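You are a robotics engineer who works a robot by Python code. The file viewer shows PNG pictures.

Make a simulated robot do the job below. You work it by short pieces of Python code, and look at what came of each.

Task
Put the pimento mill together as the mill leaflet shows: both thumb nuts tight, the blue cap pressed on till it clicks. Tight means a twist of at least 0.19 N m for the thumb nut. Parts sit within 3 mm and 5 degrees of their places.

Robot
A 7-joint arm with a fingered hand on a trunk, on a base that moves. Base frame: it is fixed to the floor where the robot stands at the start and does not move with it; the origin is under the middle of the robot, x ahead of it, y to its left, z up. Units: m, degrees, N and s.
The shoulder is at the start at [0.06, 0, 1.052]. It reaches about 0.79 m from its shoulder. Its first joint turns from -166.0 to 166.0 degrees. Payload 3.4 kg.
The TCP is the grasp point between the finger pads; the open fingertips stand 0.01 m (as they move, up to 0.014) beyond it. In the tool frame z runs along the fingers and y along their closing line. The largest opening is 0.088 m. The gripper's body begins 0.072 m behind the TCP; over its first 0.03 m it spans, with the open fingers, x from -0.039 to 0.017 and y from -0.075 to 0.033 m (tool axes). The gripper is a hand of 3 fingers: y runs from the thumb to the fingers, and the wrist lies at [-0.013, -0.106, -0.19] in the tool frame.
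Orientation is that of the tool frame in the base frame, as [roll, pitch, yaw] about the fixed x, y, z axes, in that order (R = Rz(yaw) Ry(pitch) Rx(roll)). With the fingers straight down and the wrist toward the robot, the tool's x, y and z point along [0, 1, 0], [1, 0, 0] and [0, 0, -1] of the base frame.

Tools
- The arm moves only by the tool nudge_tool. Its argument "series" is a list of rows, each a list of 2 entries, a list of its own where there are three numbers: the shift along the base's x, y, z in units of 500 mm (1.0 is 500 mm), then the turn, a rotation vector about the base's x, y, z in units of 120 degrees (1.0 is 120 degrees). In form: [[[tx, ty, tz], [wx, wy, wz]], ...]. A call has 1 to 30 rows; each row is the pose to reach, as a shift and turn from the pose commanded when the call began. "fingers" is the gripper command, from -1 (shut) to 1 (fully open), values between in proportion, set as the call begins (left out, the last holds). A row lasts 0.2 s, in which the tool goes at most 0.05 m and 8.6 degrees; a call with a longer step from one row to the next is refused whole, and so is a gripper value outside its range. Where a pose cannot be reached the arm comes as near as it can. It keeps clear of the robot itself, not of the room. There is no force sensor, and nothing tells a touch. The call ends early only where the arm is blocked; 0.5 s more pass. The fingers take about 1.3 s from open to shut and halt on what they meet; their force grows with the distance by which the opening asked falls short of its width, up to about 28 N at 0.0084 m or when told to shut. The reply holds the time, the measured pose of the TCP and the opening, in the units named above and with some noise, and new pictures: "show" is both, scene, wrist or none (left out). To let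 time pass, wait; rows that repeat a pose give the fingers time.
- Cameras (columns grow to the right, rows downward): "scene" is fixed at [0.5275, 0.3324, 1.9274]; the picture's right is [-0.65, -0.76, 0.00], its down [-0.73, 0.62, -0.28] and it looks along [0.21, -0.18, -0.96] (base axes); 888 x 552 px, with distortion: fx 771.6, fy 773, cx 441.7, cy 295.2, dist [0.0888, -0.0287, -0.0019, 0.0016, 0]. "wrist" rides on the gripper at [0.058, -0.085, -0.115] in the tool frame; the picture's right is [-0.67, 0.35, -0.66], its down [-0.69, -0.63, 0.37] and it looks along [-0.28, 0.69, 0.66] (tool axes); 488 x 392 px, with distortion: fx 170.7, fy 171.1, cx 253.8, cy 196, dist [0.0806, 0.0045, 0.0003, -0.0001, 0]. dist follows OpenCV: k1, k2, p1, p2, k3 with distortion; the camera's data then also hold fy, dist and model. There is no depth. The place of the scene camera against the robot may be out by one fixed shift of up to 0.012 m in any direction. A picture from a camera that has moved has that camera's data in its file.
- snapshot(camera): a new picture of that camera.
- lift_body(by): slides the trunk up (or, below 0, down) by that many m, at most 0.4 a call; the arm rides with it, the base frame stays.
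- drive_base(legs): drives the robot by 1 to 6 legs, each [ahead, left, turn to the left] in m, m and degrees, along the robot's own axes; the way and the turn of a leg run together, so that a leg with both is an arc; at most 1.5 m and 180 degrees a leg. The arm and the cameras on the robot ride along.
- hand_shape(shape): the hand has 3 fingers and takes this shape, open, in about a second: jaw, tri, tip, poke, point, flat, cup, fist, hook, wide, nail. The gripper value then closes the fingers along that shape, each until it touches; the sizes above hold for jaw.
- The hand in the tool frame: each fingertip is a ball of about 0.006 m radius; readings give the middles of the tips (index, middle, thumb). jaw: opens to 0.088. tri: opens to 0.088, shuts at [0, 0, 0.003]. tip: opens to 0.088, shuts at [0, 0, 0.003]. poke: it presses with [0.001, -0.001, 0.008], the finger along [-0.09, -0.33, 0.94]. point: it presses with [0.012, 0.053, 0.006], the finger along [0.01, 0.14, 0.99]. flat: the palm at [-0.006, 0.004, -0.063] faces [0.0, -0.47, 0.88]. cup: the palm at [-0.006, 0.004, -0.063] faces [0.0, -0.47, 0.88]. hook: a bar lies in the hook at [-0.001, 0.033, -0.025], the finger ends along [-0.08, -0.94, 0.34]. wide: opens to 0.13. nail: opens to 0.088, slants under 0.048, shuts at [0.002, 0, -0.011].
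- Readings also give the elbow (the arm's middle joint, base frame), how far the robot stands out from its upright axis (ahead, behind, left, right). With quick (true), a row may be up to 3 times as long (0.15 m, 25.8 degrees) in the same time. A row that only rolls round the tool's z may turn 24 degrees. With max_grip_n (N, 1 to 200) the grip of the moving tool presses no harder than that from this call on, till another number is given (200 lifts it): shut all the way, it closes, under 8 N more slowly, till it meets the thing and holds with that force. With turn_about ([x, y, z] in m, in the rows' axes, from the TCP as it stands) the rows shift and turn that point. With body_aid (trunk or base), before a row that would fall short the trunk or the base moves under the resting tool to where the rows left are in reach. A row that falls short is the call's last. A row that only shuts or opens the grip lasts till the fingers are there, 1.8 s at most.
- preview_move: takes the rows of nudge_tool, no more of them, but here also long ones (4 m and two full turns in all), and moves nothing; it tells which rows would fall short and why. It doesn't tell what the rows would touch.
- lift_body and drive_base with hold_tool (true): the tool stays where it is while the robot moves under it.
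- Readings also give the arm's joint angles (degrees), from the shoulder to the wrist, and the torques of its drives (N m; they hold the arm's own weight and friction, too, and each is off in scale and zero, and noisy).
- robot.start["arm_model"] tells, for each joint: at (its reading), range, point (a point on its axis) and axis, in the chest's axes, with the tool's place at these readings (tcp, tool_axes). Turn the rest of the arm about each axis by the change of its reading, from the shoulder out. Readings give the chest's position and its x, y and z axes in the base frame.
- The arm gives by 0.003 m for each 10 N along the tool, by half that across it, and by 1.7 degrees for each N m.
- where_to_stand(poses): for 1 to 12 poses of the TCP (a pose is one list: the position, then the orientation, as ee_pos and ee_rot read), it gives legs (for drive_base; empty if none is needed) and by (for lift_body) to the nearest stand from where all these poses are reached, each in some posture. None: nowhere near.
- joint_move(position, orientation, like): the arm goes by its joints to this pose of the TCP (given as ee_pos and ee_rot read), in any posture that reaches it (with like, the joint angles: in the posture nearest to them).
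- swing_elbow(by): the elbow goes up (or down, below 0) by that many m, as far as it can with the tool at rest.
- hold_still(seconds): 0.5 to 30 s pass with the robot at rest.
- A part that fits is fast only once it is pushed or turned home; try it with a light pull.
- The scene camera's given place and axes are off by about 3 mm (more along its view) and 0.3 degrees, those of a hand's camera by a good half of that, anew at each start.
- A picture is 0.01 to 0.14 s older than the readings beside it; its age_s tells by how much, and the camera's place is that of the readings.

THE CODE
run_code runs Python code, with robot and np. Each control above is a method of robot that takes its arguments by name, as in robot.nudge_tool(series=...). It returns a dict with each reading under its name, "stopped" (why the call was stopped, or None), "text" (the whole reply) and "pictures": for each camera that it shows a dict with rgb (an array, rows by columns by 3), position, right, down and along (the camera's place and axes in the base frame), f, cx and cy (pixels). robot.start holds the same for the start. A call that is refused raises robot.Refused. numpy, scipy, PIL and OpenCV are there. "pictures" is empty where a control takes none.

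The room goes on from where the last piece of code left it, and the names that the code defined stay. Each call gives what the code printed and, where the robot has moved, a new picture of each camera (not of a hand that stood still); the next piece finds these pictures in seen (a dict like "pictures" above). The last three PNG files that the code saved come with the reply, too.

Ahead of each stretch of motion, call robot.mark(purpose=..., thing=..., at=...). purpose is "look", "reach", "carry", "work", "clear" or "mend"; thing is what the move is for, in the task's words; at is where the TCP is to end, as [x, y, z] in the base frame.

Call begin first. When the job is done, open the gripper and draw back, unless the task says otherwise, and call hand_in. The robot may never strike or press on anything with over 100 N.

Request:
begin()

```text
The code runs in /workdir/runs/start0.
time_s: 0.0
ee_pos: [0.3073, 0.3517, 1.155]
ee_rot: [-180.0, 0.1, 90.0]
opening: 0.0877
shape: jaw
fingertips: [[0.0049, 0.0492, 0.0019], [-0.0094, 0.0503, 0.003], [0.0005, -0.05, 0.001]]
joint angles: [-60.3, 4.7, 7.4, 84.8, -35.4, 77.3, 71.5]
joint torques: [-0.23, -7.42, 0.72, -5.43, -0.34, -0.13, 0.06]
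elbow: [0.0827, 0.0497, 1.307]
trunk travel left (down, up): [-0.525, 0.065]
robot x, y, heading: [0.0035, 0.0005, 0.1]
stands out: [0.37, 0.245, 0.428, 0.236]
chest position: [-0.0005, 0.0013, 1.0511]
chest axes: [[1.0, 0.0, 0.0007], [0.0, 1.0, -0.001], [-0.0007, 0.001, 1.0]]
at 0 s; pictures: scene, wrist
```

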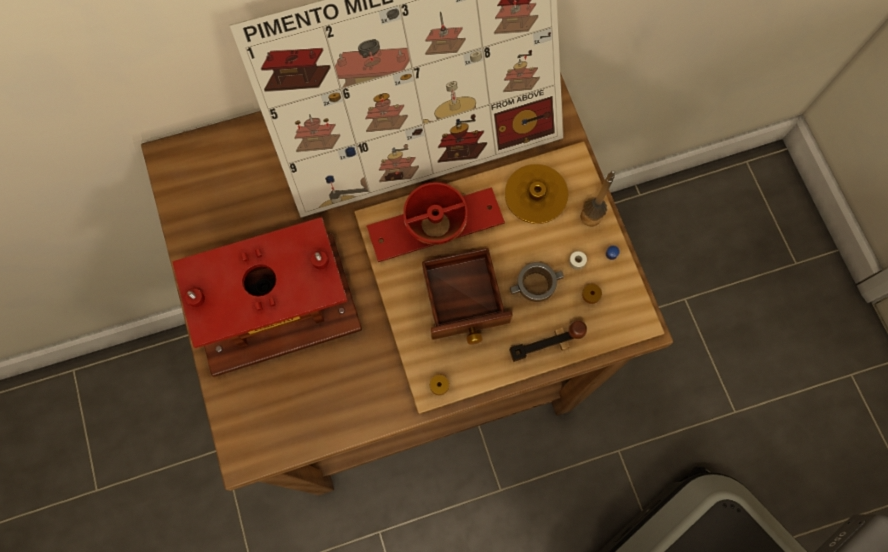

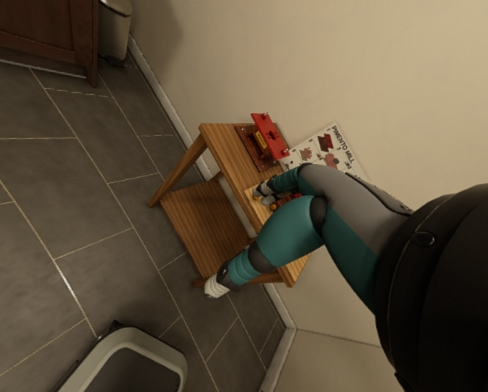

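```python
import numpy as np, cv2
from PIL import Image
print(robot.start.keys())
print(robot.start['arm_model'])
for k,v in robot.start['pictures'].items():
    print(k,{a:b for a,b in v.items() if a!='rgb'})
S0=robot.start['pictures']['scene']
def crop(img,x0,y0,x1,y1,s,name):
    im=Image.fromarray(img[y0:y1,x0:x1]).resize(((x1-x0)*s,(y1-y0)*s),Image.BICUBIC); im.save(name)
crop(S0['rgb'],220,0,580,220,4,'a.png')
crop(S0['rgb'],340,130,690,420,4,'b.png')
crop(S0['rgb'],160,200,380,390,5,'c.png')
```

```text
dict_keys(['stopped', 'text', 'time_s', 'ee_pos', 'ee_rot', 'opening', 'shape', 'fingertips', 'joint angles', 'joint torques', 'elbow', 'trunk travel left (down, up)', 'robot x, y, heading', 'stands out', 'chest position', 'chest axes', 'pictures', 'arm_model'])
{'at': [-60.32, 4.68, 7.41, 84.77, -35.4, 77.28, 71.53], 'range': [[-164.0, 164.0], [-84.0, 118.0], [-147.0, 147.0], [2.0, 147.0], [-164.0, 164.0], [-115.0, 115.0], [-172.0, 172.0]], 'point': [[0.0606, -0.0009, -0.1532], [0.0607, -0.0011, 0.0003], [0.0639, 0.0044, 0.0782], [0.0843, 0.0487, 0.2571], [0.1222, 0.1402, 0.2924], [0.2024, 0.3356, 0.2947], [0.2444, 0.3357, 0.2388]], 'axis': [[-0.0007, 0.001, -1.0], [-0.8688, 0.4951, 0.0011], [0.0411, 0.0699, 0.9967], [-0.9252, 0.3792, 0.0115], [0.3794, 0.9252, 0.0109], [-0.758, 0.3175, -0.5698], [0.6012, 0.001, -0.7991]], 'slides': [False, False, False, False, False, False, False], 'tcp': [0.3081, 0.3485, 0.1048], 'tool_axes': [[0.0, 1.0, 0.0012], [1.0, 0.0, -0.0008], [-0.0008, 0.0012, -1.0]]}
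scene {'position': array([0.5275, 0.3324, 1.9274]), 'right': array([-0.6494, -0.7604,  0.    ]), 'down': array([-0.7308,  0.6241, -0.2766]), 'along': array([ 0.2103, -0.1796, -0.961 ]), 'f': 771.6, 'cx': 441.7, 'cy': 295.2, 'fy': 773.0, 'dist': array([ 0.0888, -0.0287, -0.0019,  0.0016,  0.    ]), 'model': 'radial', 'age_s': 0.019}
wrist {'position': array([0.2205, 0.4087, 1.2718]), 'right': array([ 0.3475, -0.6689,  0.6571]), 'down': array([-0.6288, -0.6861, -0.3659]), 'along': array([ 0.6957, -0.286 , -0.6589]), 'f': 170.7, 'cx': 253.8, 'cy': 196.0, 'fy': 171.1, 'dist': array([ 0.0806,  0.0045,  0.0003, -0.0001,  0.    ]), 'model': 'radial', 'age_s': 0.028}
at 0 s; pictures: a.png, b.png, c.png
```

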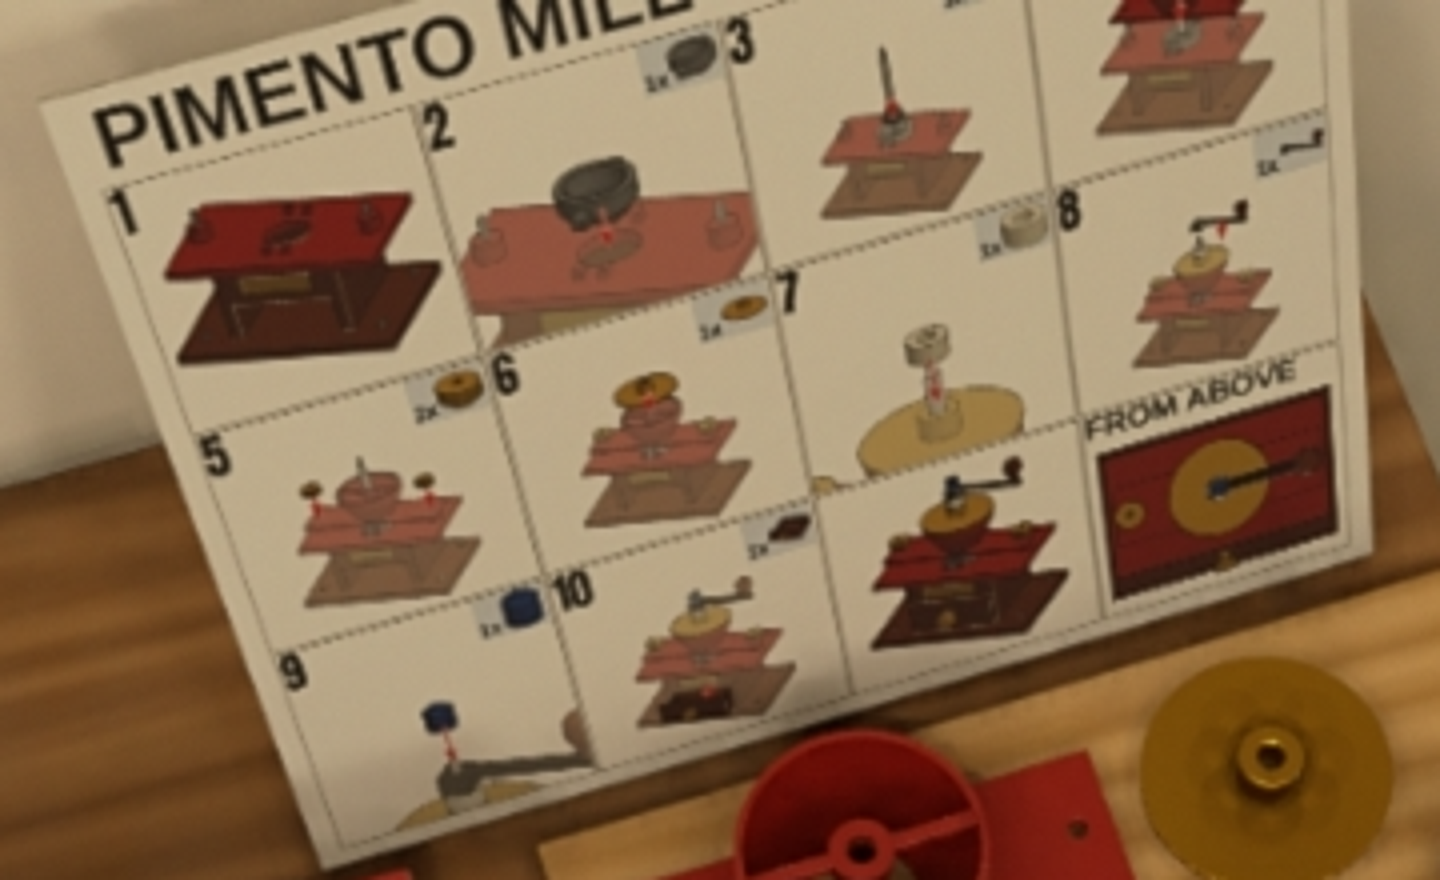

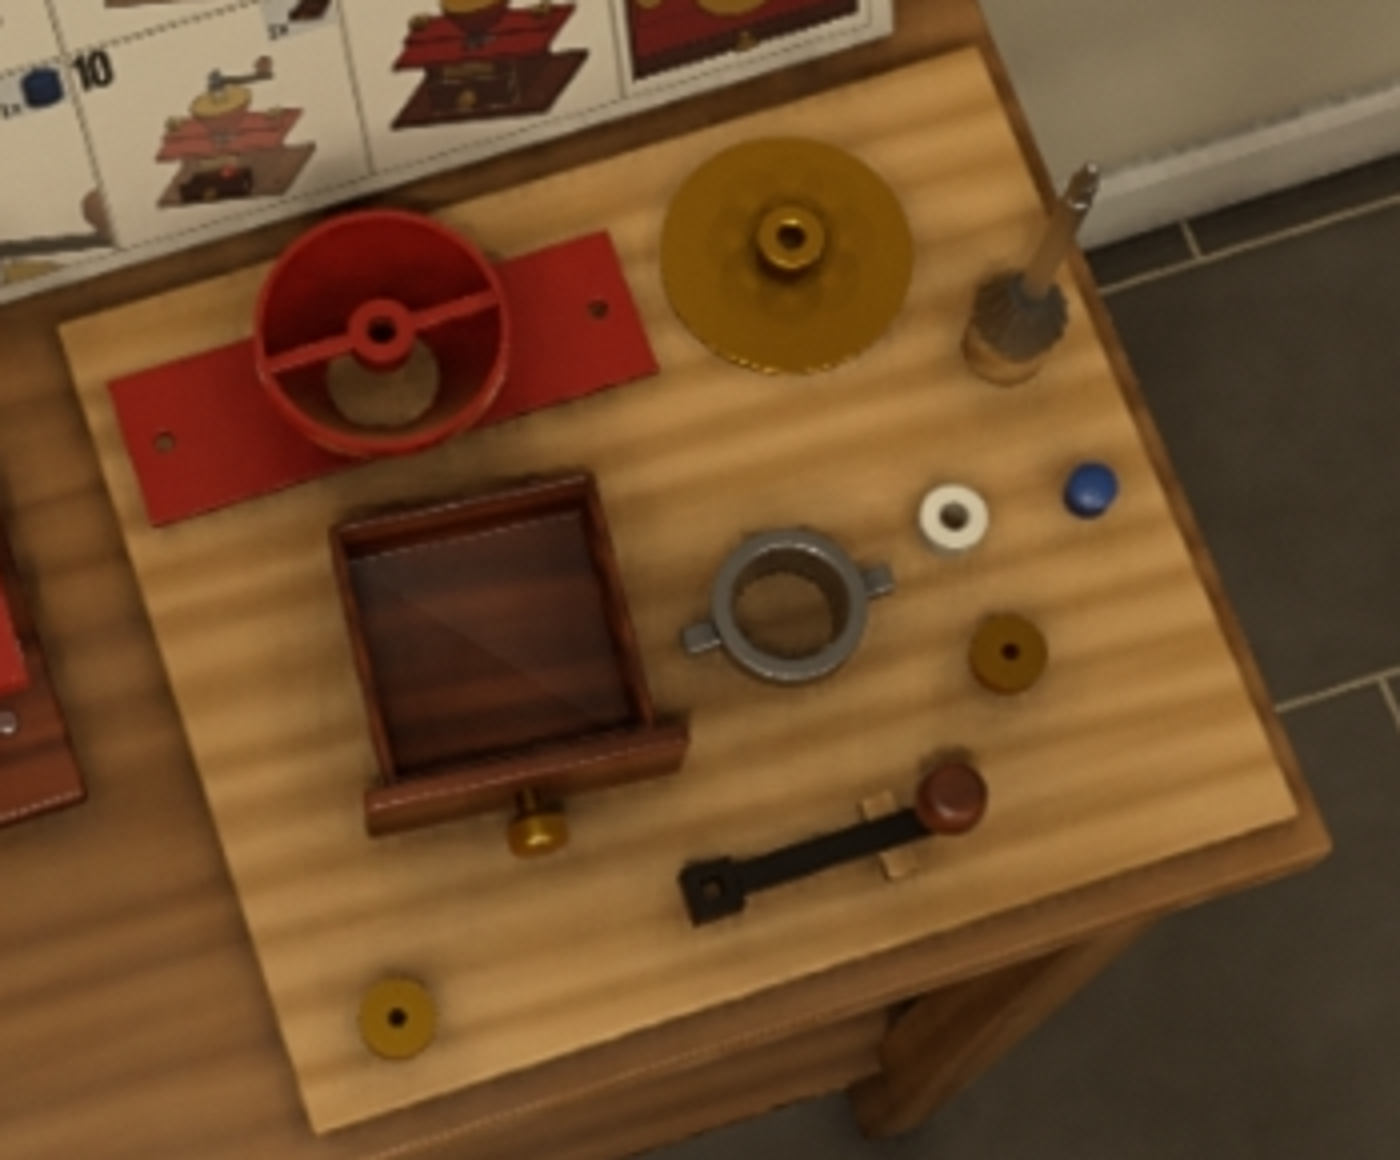

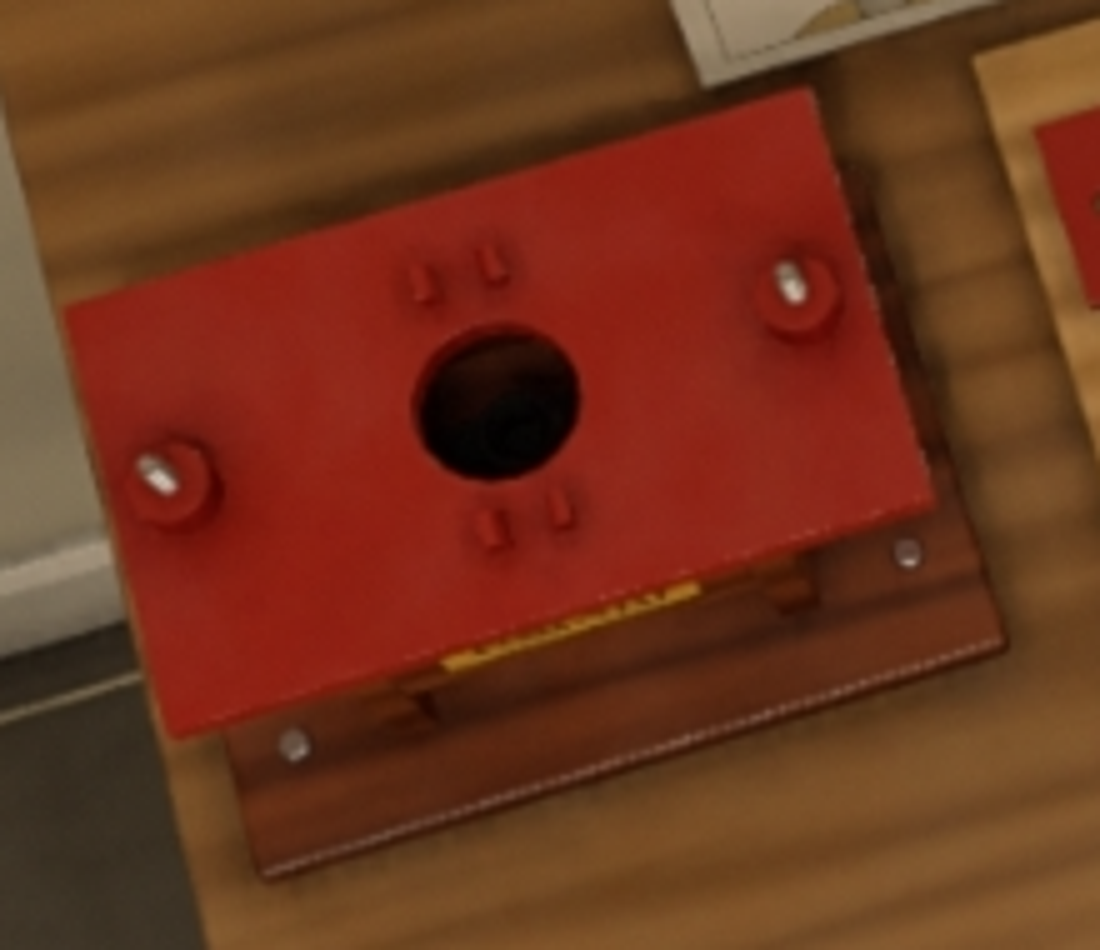

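```python
from scipy.spatial.transform import Rotation as Rot
def K(c): return np.array([[c['f'],0,c['cx']],[0,c.get('fy',c['f']),c['cy']],[0,0,1.]])
def Rc(c):
    R=np.stack([c['right'],c['down'],c['along']],1); u,s,vt=np.linalg.svd(R); return u@vt
def ray(c,u,v):
    p=cv2.undistortPointsIter(np.array([[[u,v]]],float),K(c),np.array(c['dist'],float),None,None,(3,100,1e-10))[0,0]
    d=Rc(c)@np.array([p[0],p[1],1]); return d/np.linalg.norm(d)
def onz(c,u,v,z):
    d=ray(c,u,v); return c['position']+d*(z-c['position'][2])/d[2]
def proj(c,P):
    P=np.atleast_2d(np.array(P,float)); q=(P-c['position'])@Rc(c)
    r=cv2.projectPoints(q,np.zeros(3),np.zeros(3),K(c),np.array(c['dist'],float))[0][:,0]
    return r
def tri(obs):
    A=np.zeros((3,3));b=np.zeros(3)
    for c,u,v in obs:
        d=ray(c,u,v);M=np.eye(3)-np.outer(d,d);A+=M;b+=M@c['position']
    P=np.linalg.solve(A,b)
    return P,[np.round(proj(c,P)[0]-[u,v],2) for c,u,v in obs]
def avg(cam,n=8):
    ps=[robot.snapshot(camera=cam)['pictures'][cam] for i in range(n)]
    c=dict(ps[0]); c['rgb']=np.mean([p['rgb'].astype(float) for p in ps],0)
    for k in ['position','right','down','along']: c[k]=np.mean([p[k] for p in ps],0)
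    c['sd']=np.std([p['position'] for p in ps],0)
    return c
def crop(img,x0,y0,x1,y1,s,name,gam=1.0,grid=10,pts=None):
    if isinstance(img,dict): img=img['rgb']
    H,W=img.shape[:2]; x0=int(max(0,x0));y0=int(max(0,y0));x1=int(min(W,x1));y1=int(min(H,y1))
    a=np.clip(img[y0:y1,x0:x1].astype(np.float32)/255,0,1)**gam
    a=cv2.resize(a,None,fx=s,fy=s,interpolation=cv2.INTER_CUBIC)
    a=(np.clip(a,0,1)*255).astype(np.uint8).copy()
    if grid:
        for x in range((x0//grid+1)*grid,x1,grid):
            X=int((x-x0+.5)*s); cv2.line(a,(X,0),(X,8),(0,255,255),1)
            if (x//grid)%2==0 or s*grid>60: cv2.putText(a,str(x),(X-12,20),0,0.4,(0,255,255),1)
        for y in range((y0//grid+1)*grid,y1,grid):
            Y=int((y-y0+.5)*s); cv2.line(a,(0,Y),(8,Y),(0,255,255),1)
            if (y//grid)%2==0 or s*grid>60: cv2.putText(a,str(y),(10,Y+4),0,0.4,(0,255,255),1)
    if pts is not None:
        for p in pts:
            if np.all(np.isfinite(p)) and abs(p[0])<5000 and abs(p[1])<5000:
                cv2.circle(a,(int(round((p[0]-x0+.5)*s)),int(round((p[1]-y0+.5)*s))),1,(0,255,0),-1)
    if name: Image.fromarray(a).save(name)
    return a
np.set_printoptions(precision=4,suppress=True,linewidth=150)
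SA=avg('scene',12); WA=avg('wrist',12)
print(WA['sd'],WA['position'])
crop(WA,180,100,370,300,6,'a.png',0.8)
crop(SA,220,0,580,220,4,'b.png',1,0)
crop(SA,120,80,700,520,2,'c.png',0.9,20)
```

```text
[0. 0. 0.] [0.2205 0.4087 1.2718]
at 0 s; pictures: a.png, b.png, c.png
```

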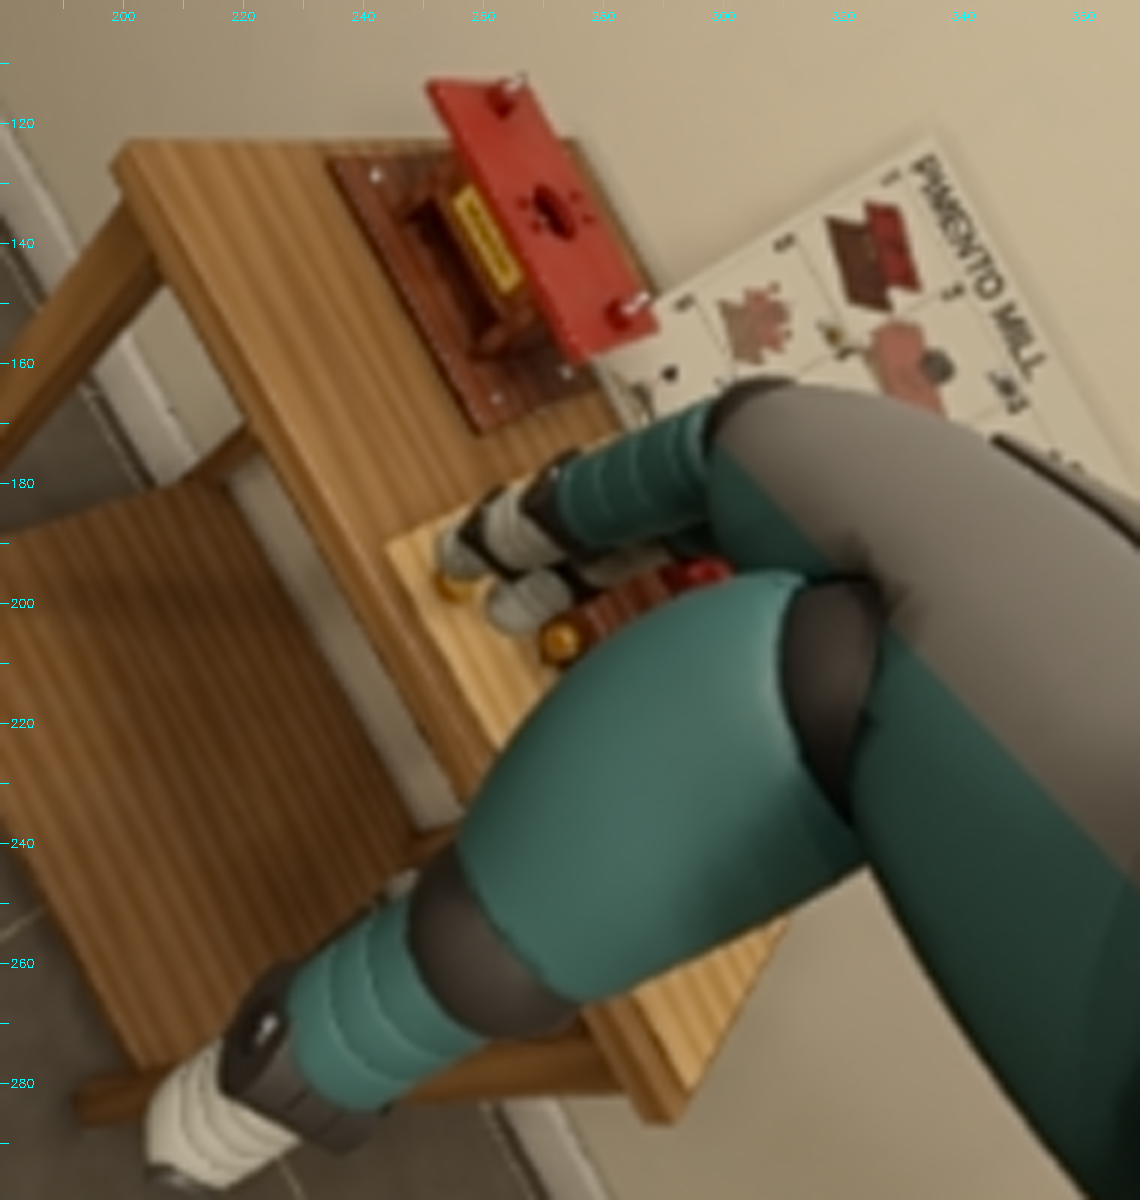

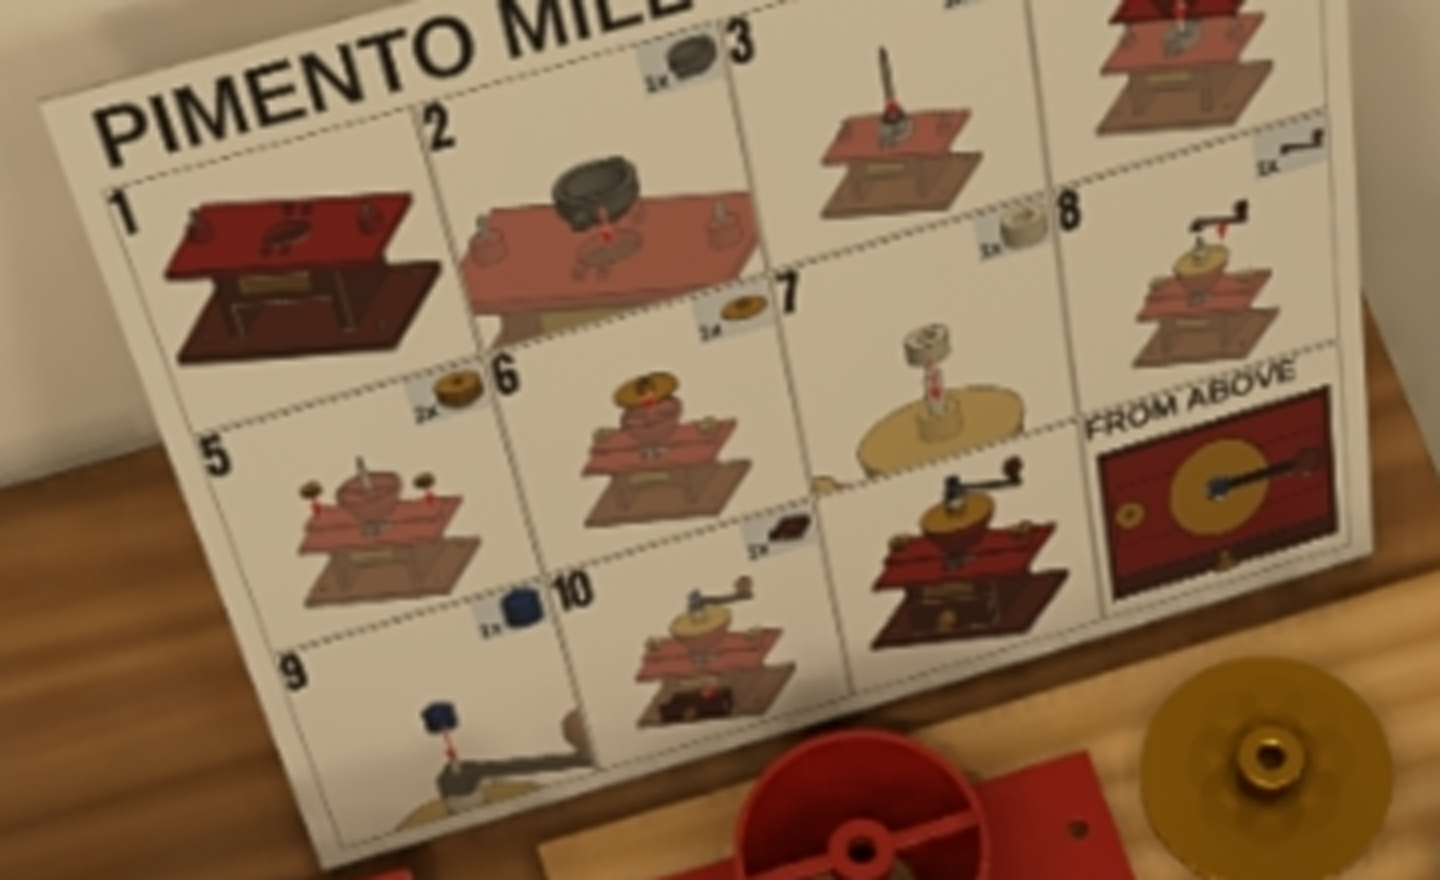

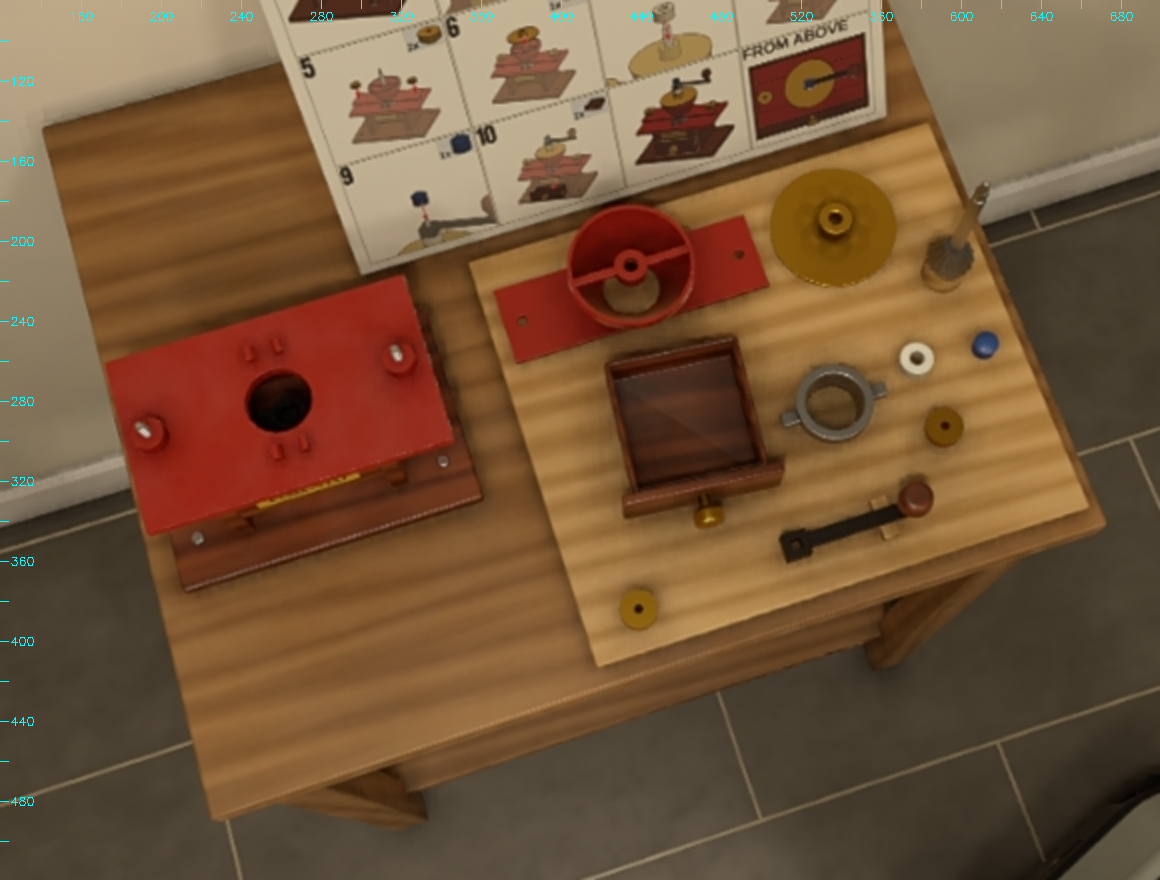

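```python
pairs={'table nl':((200.8,123.0),(226,488)),'red nl':((250.7,113.2),(193.5,346.9)),'red nr':((275.7,159.5),(346.3,299.9)),'red fr':((289.5,154.2),(321.5,217.1)),
'base nl':((234.2,126.2),(212.3,375.1)),'base nr':((260,172),(360.9,328.5)),'tray nl':((243.8,190),(419,412.8)),'tray nr':((293.8,281.2),(663.5,332.5)),
'screw l':((241.7,128.6),(218.4,348.7)),'screw r':((262,166),(341,310.2)),'knob':((252.8+20,206),(474,337)),'leaf tl':((334.5,121.5),(230,25)),'studL':((266.3,112),(189.5,293)),'studR':((287,148.5),(317,254.5)),'hole':((271.3,134.8),(259,280))}
for k,(w,s) in pairs.items():
    print(k,*tri([(WA,*w),(SA,*s)]))
```

```text
table nl [0.75   0.5323 0.8333] [array([0.62, 0.73]), array([-1.68,  1.6 ])]
red nl [0.9043 0.442  0.9279] [array([0.41, 0.63]), array([-1.77,  1.26])]
red nr [0.8254 0.2498 0.9271] [array([0.34, 0.52]), array([-1.7,  0.8])]
red fr [0.9385 0.2033 0.9328] [array([0.42, 0.65]), array([-2.35,  1.04])]
base nl [0.8861 0.4545 0.8425] [array([0.36, 0.5 ]), array([-1.43,  1.05])]
base nr [0.8022 0.2516 0.8452] [array([0.08, 0.12]), array([-0.38,  0.18])]
tray nl [0.656  0.2672 0.8437] [array([0.35, 0.52]), array([-1.49,  0.68])]
tray nr [ 0.5161 -0.0769  0.8399] [array([-0.07, -0.15]), array([0.37, 0.02])]
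screw l [0.9095 0.4263 0.8482] [array([0.48, 0.68]), array([-2.03,  1.41])]
screw r [0.8422 0.2574 0.8455] [array([0.19, 0.29]), array([-0.95,  0.46])]
knob [0.6841 0.1409 0.8678] [array([0.21, 0.33]), array([-1.04,  0.3 ])]
leaf tl [1.1325 0.1577 1.1062] [array([0.48, 0.79]), array([-3.27,  1.34])]
studL [0.9542 0.4023 0.9593] [array([0.54, 0.87]), array([-2.64,  1.71])]
studR [0.8881 0.2441 0.9635] [array([0.41, 0.64]), array([-2.17,  1.03])]
hole [0.922  0.3232 0.9309] [array([0.5 , 0.77]), array([-2.5 ,  1.41])]
at 0 s; pictures: none, as the robot has not moved
```

```python
crop(SA,560,160,640,310,9,'a.png',0.75)
crop(SA,495,245,610,375,9,'b.png',0.7)
crop(SA,170,220,350,330,8,'c.png',0.7)
for nm,p in {'base corner':(700,470)}.items():
    for z in (0.1,0.2,0.3): print(nm,z,onz(SA,*p,z))
print(onz(SA,625,552,0.25),onz(SA,790,552,0.25),onz(SA,690,478,0.25),onz(SA,735,480,0.25))
```

```text
base corner 0.1 [ 0.2287 -0.1878  0.1   ]
base corner 0.2 [ 0.245  -0.1593  0.2   ]
base corner 0.3 [ 0.2614 -0.1309  0.3   ]
[0.2378 0.0886 0.25  ] [ 0.0278 -0.165   0.25  ] [ 0.2551 -0.1175  0.25  ] [ 0.1933 -0.1854  0.25  ]
at 0 s; pictures: a.png, b.png, c.png
```

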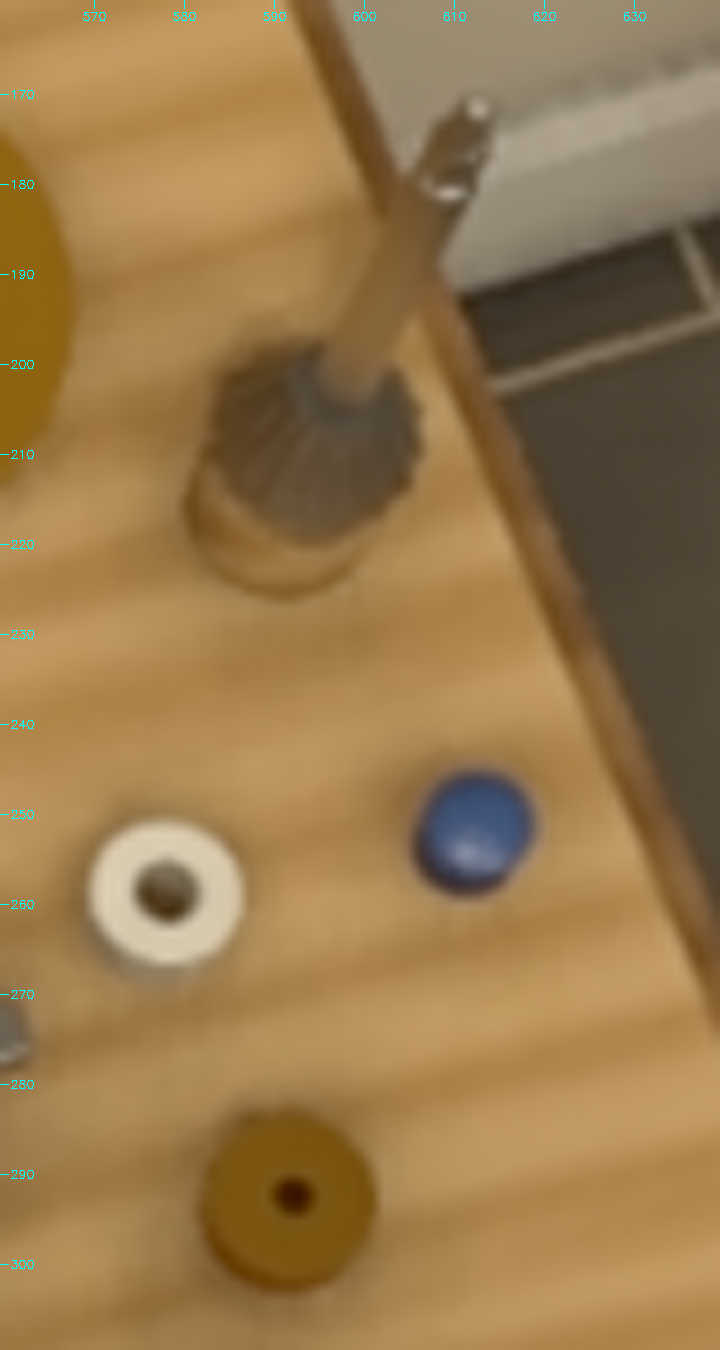

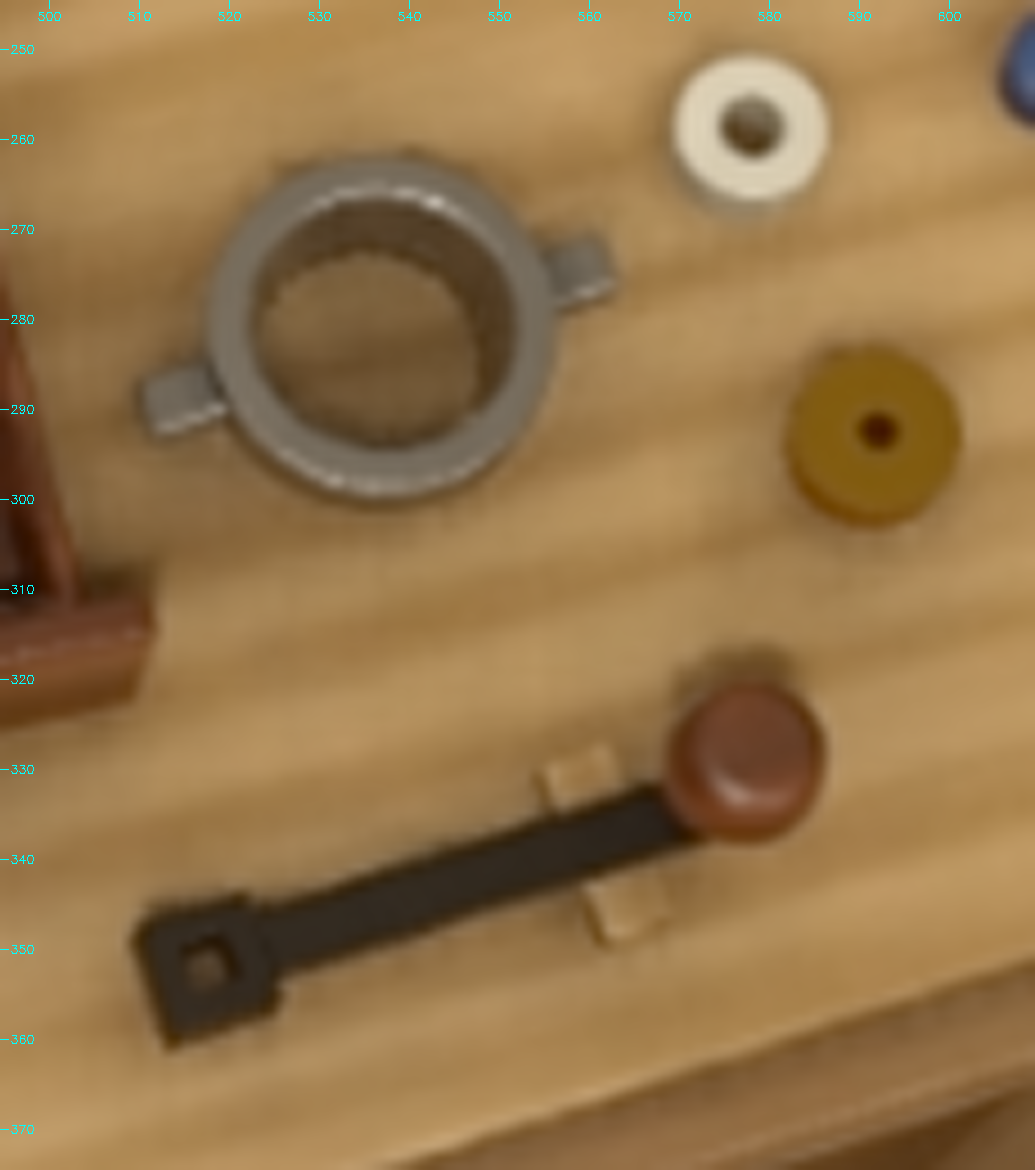

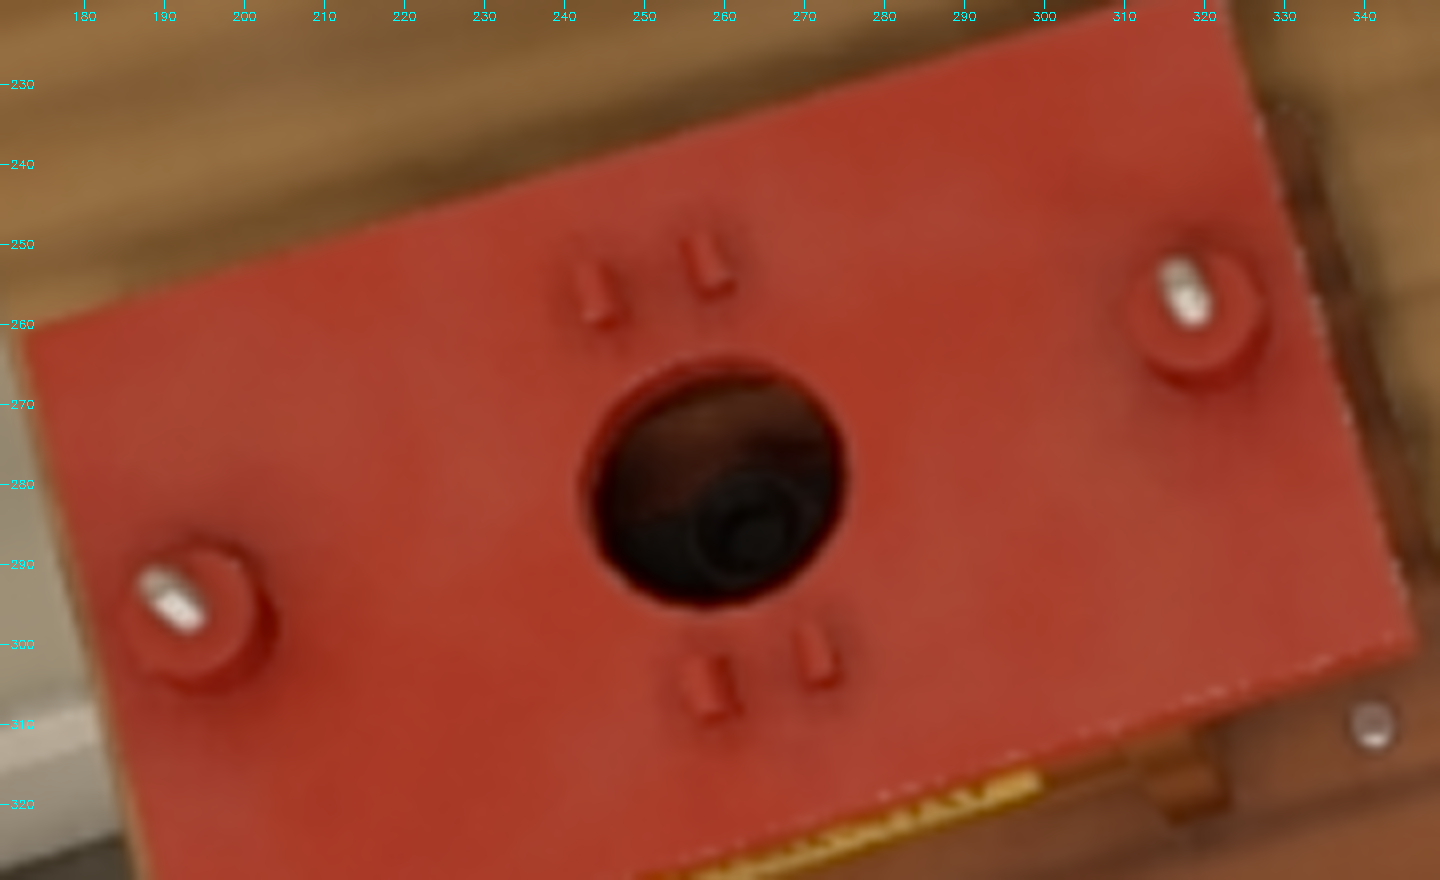

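```python
img=SA['rgb'].astype(np.float32)
und=cv2.undistort(img,K(SA),SA['dist'])
def up(u,v): return cv2.undistortPoints(np.array([[[u,v]]],float),K(SA),SA['dist'],P=K(SA))[0,0]
# grid corners : panel 1 top-left, panel 9 bottom-left, last panel bottom right, panel 8 top right
src=np.float32([up(220+106/4,188/4),up(220+337/4,843/4),up(220+1348/4,542/4),up(220+1325/4,112/4)])
dst=np.float32([[0,0],[0,1200],[1800,1200],[1800,400]])
H=cv2.getPerspectiveTransform(src,dst)
w=cv2.warpPerspective(und,H,(1800,1200),flags=cv2.INTER_LANCZOS4)
w=np.clip((np.clip(w,0,255)/255)**0.75*280,0,255).astype(np.uint8)
Image.fromarray(w).save('a.png')
crop(SA,360,170,575,265,7,'b.png',0.7)
crop(SA,415,240,520,400,7,'c.png',0.6)
```

```text
at 0 s; pictures: a.png, b.png, c.png
```

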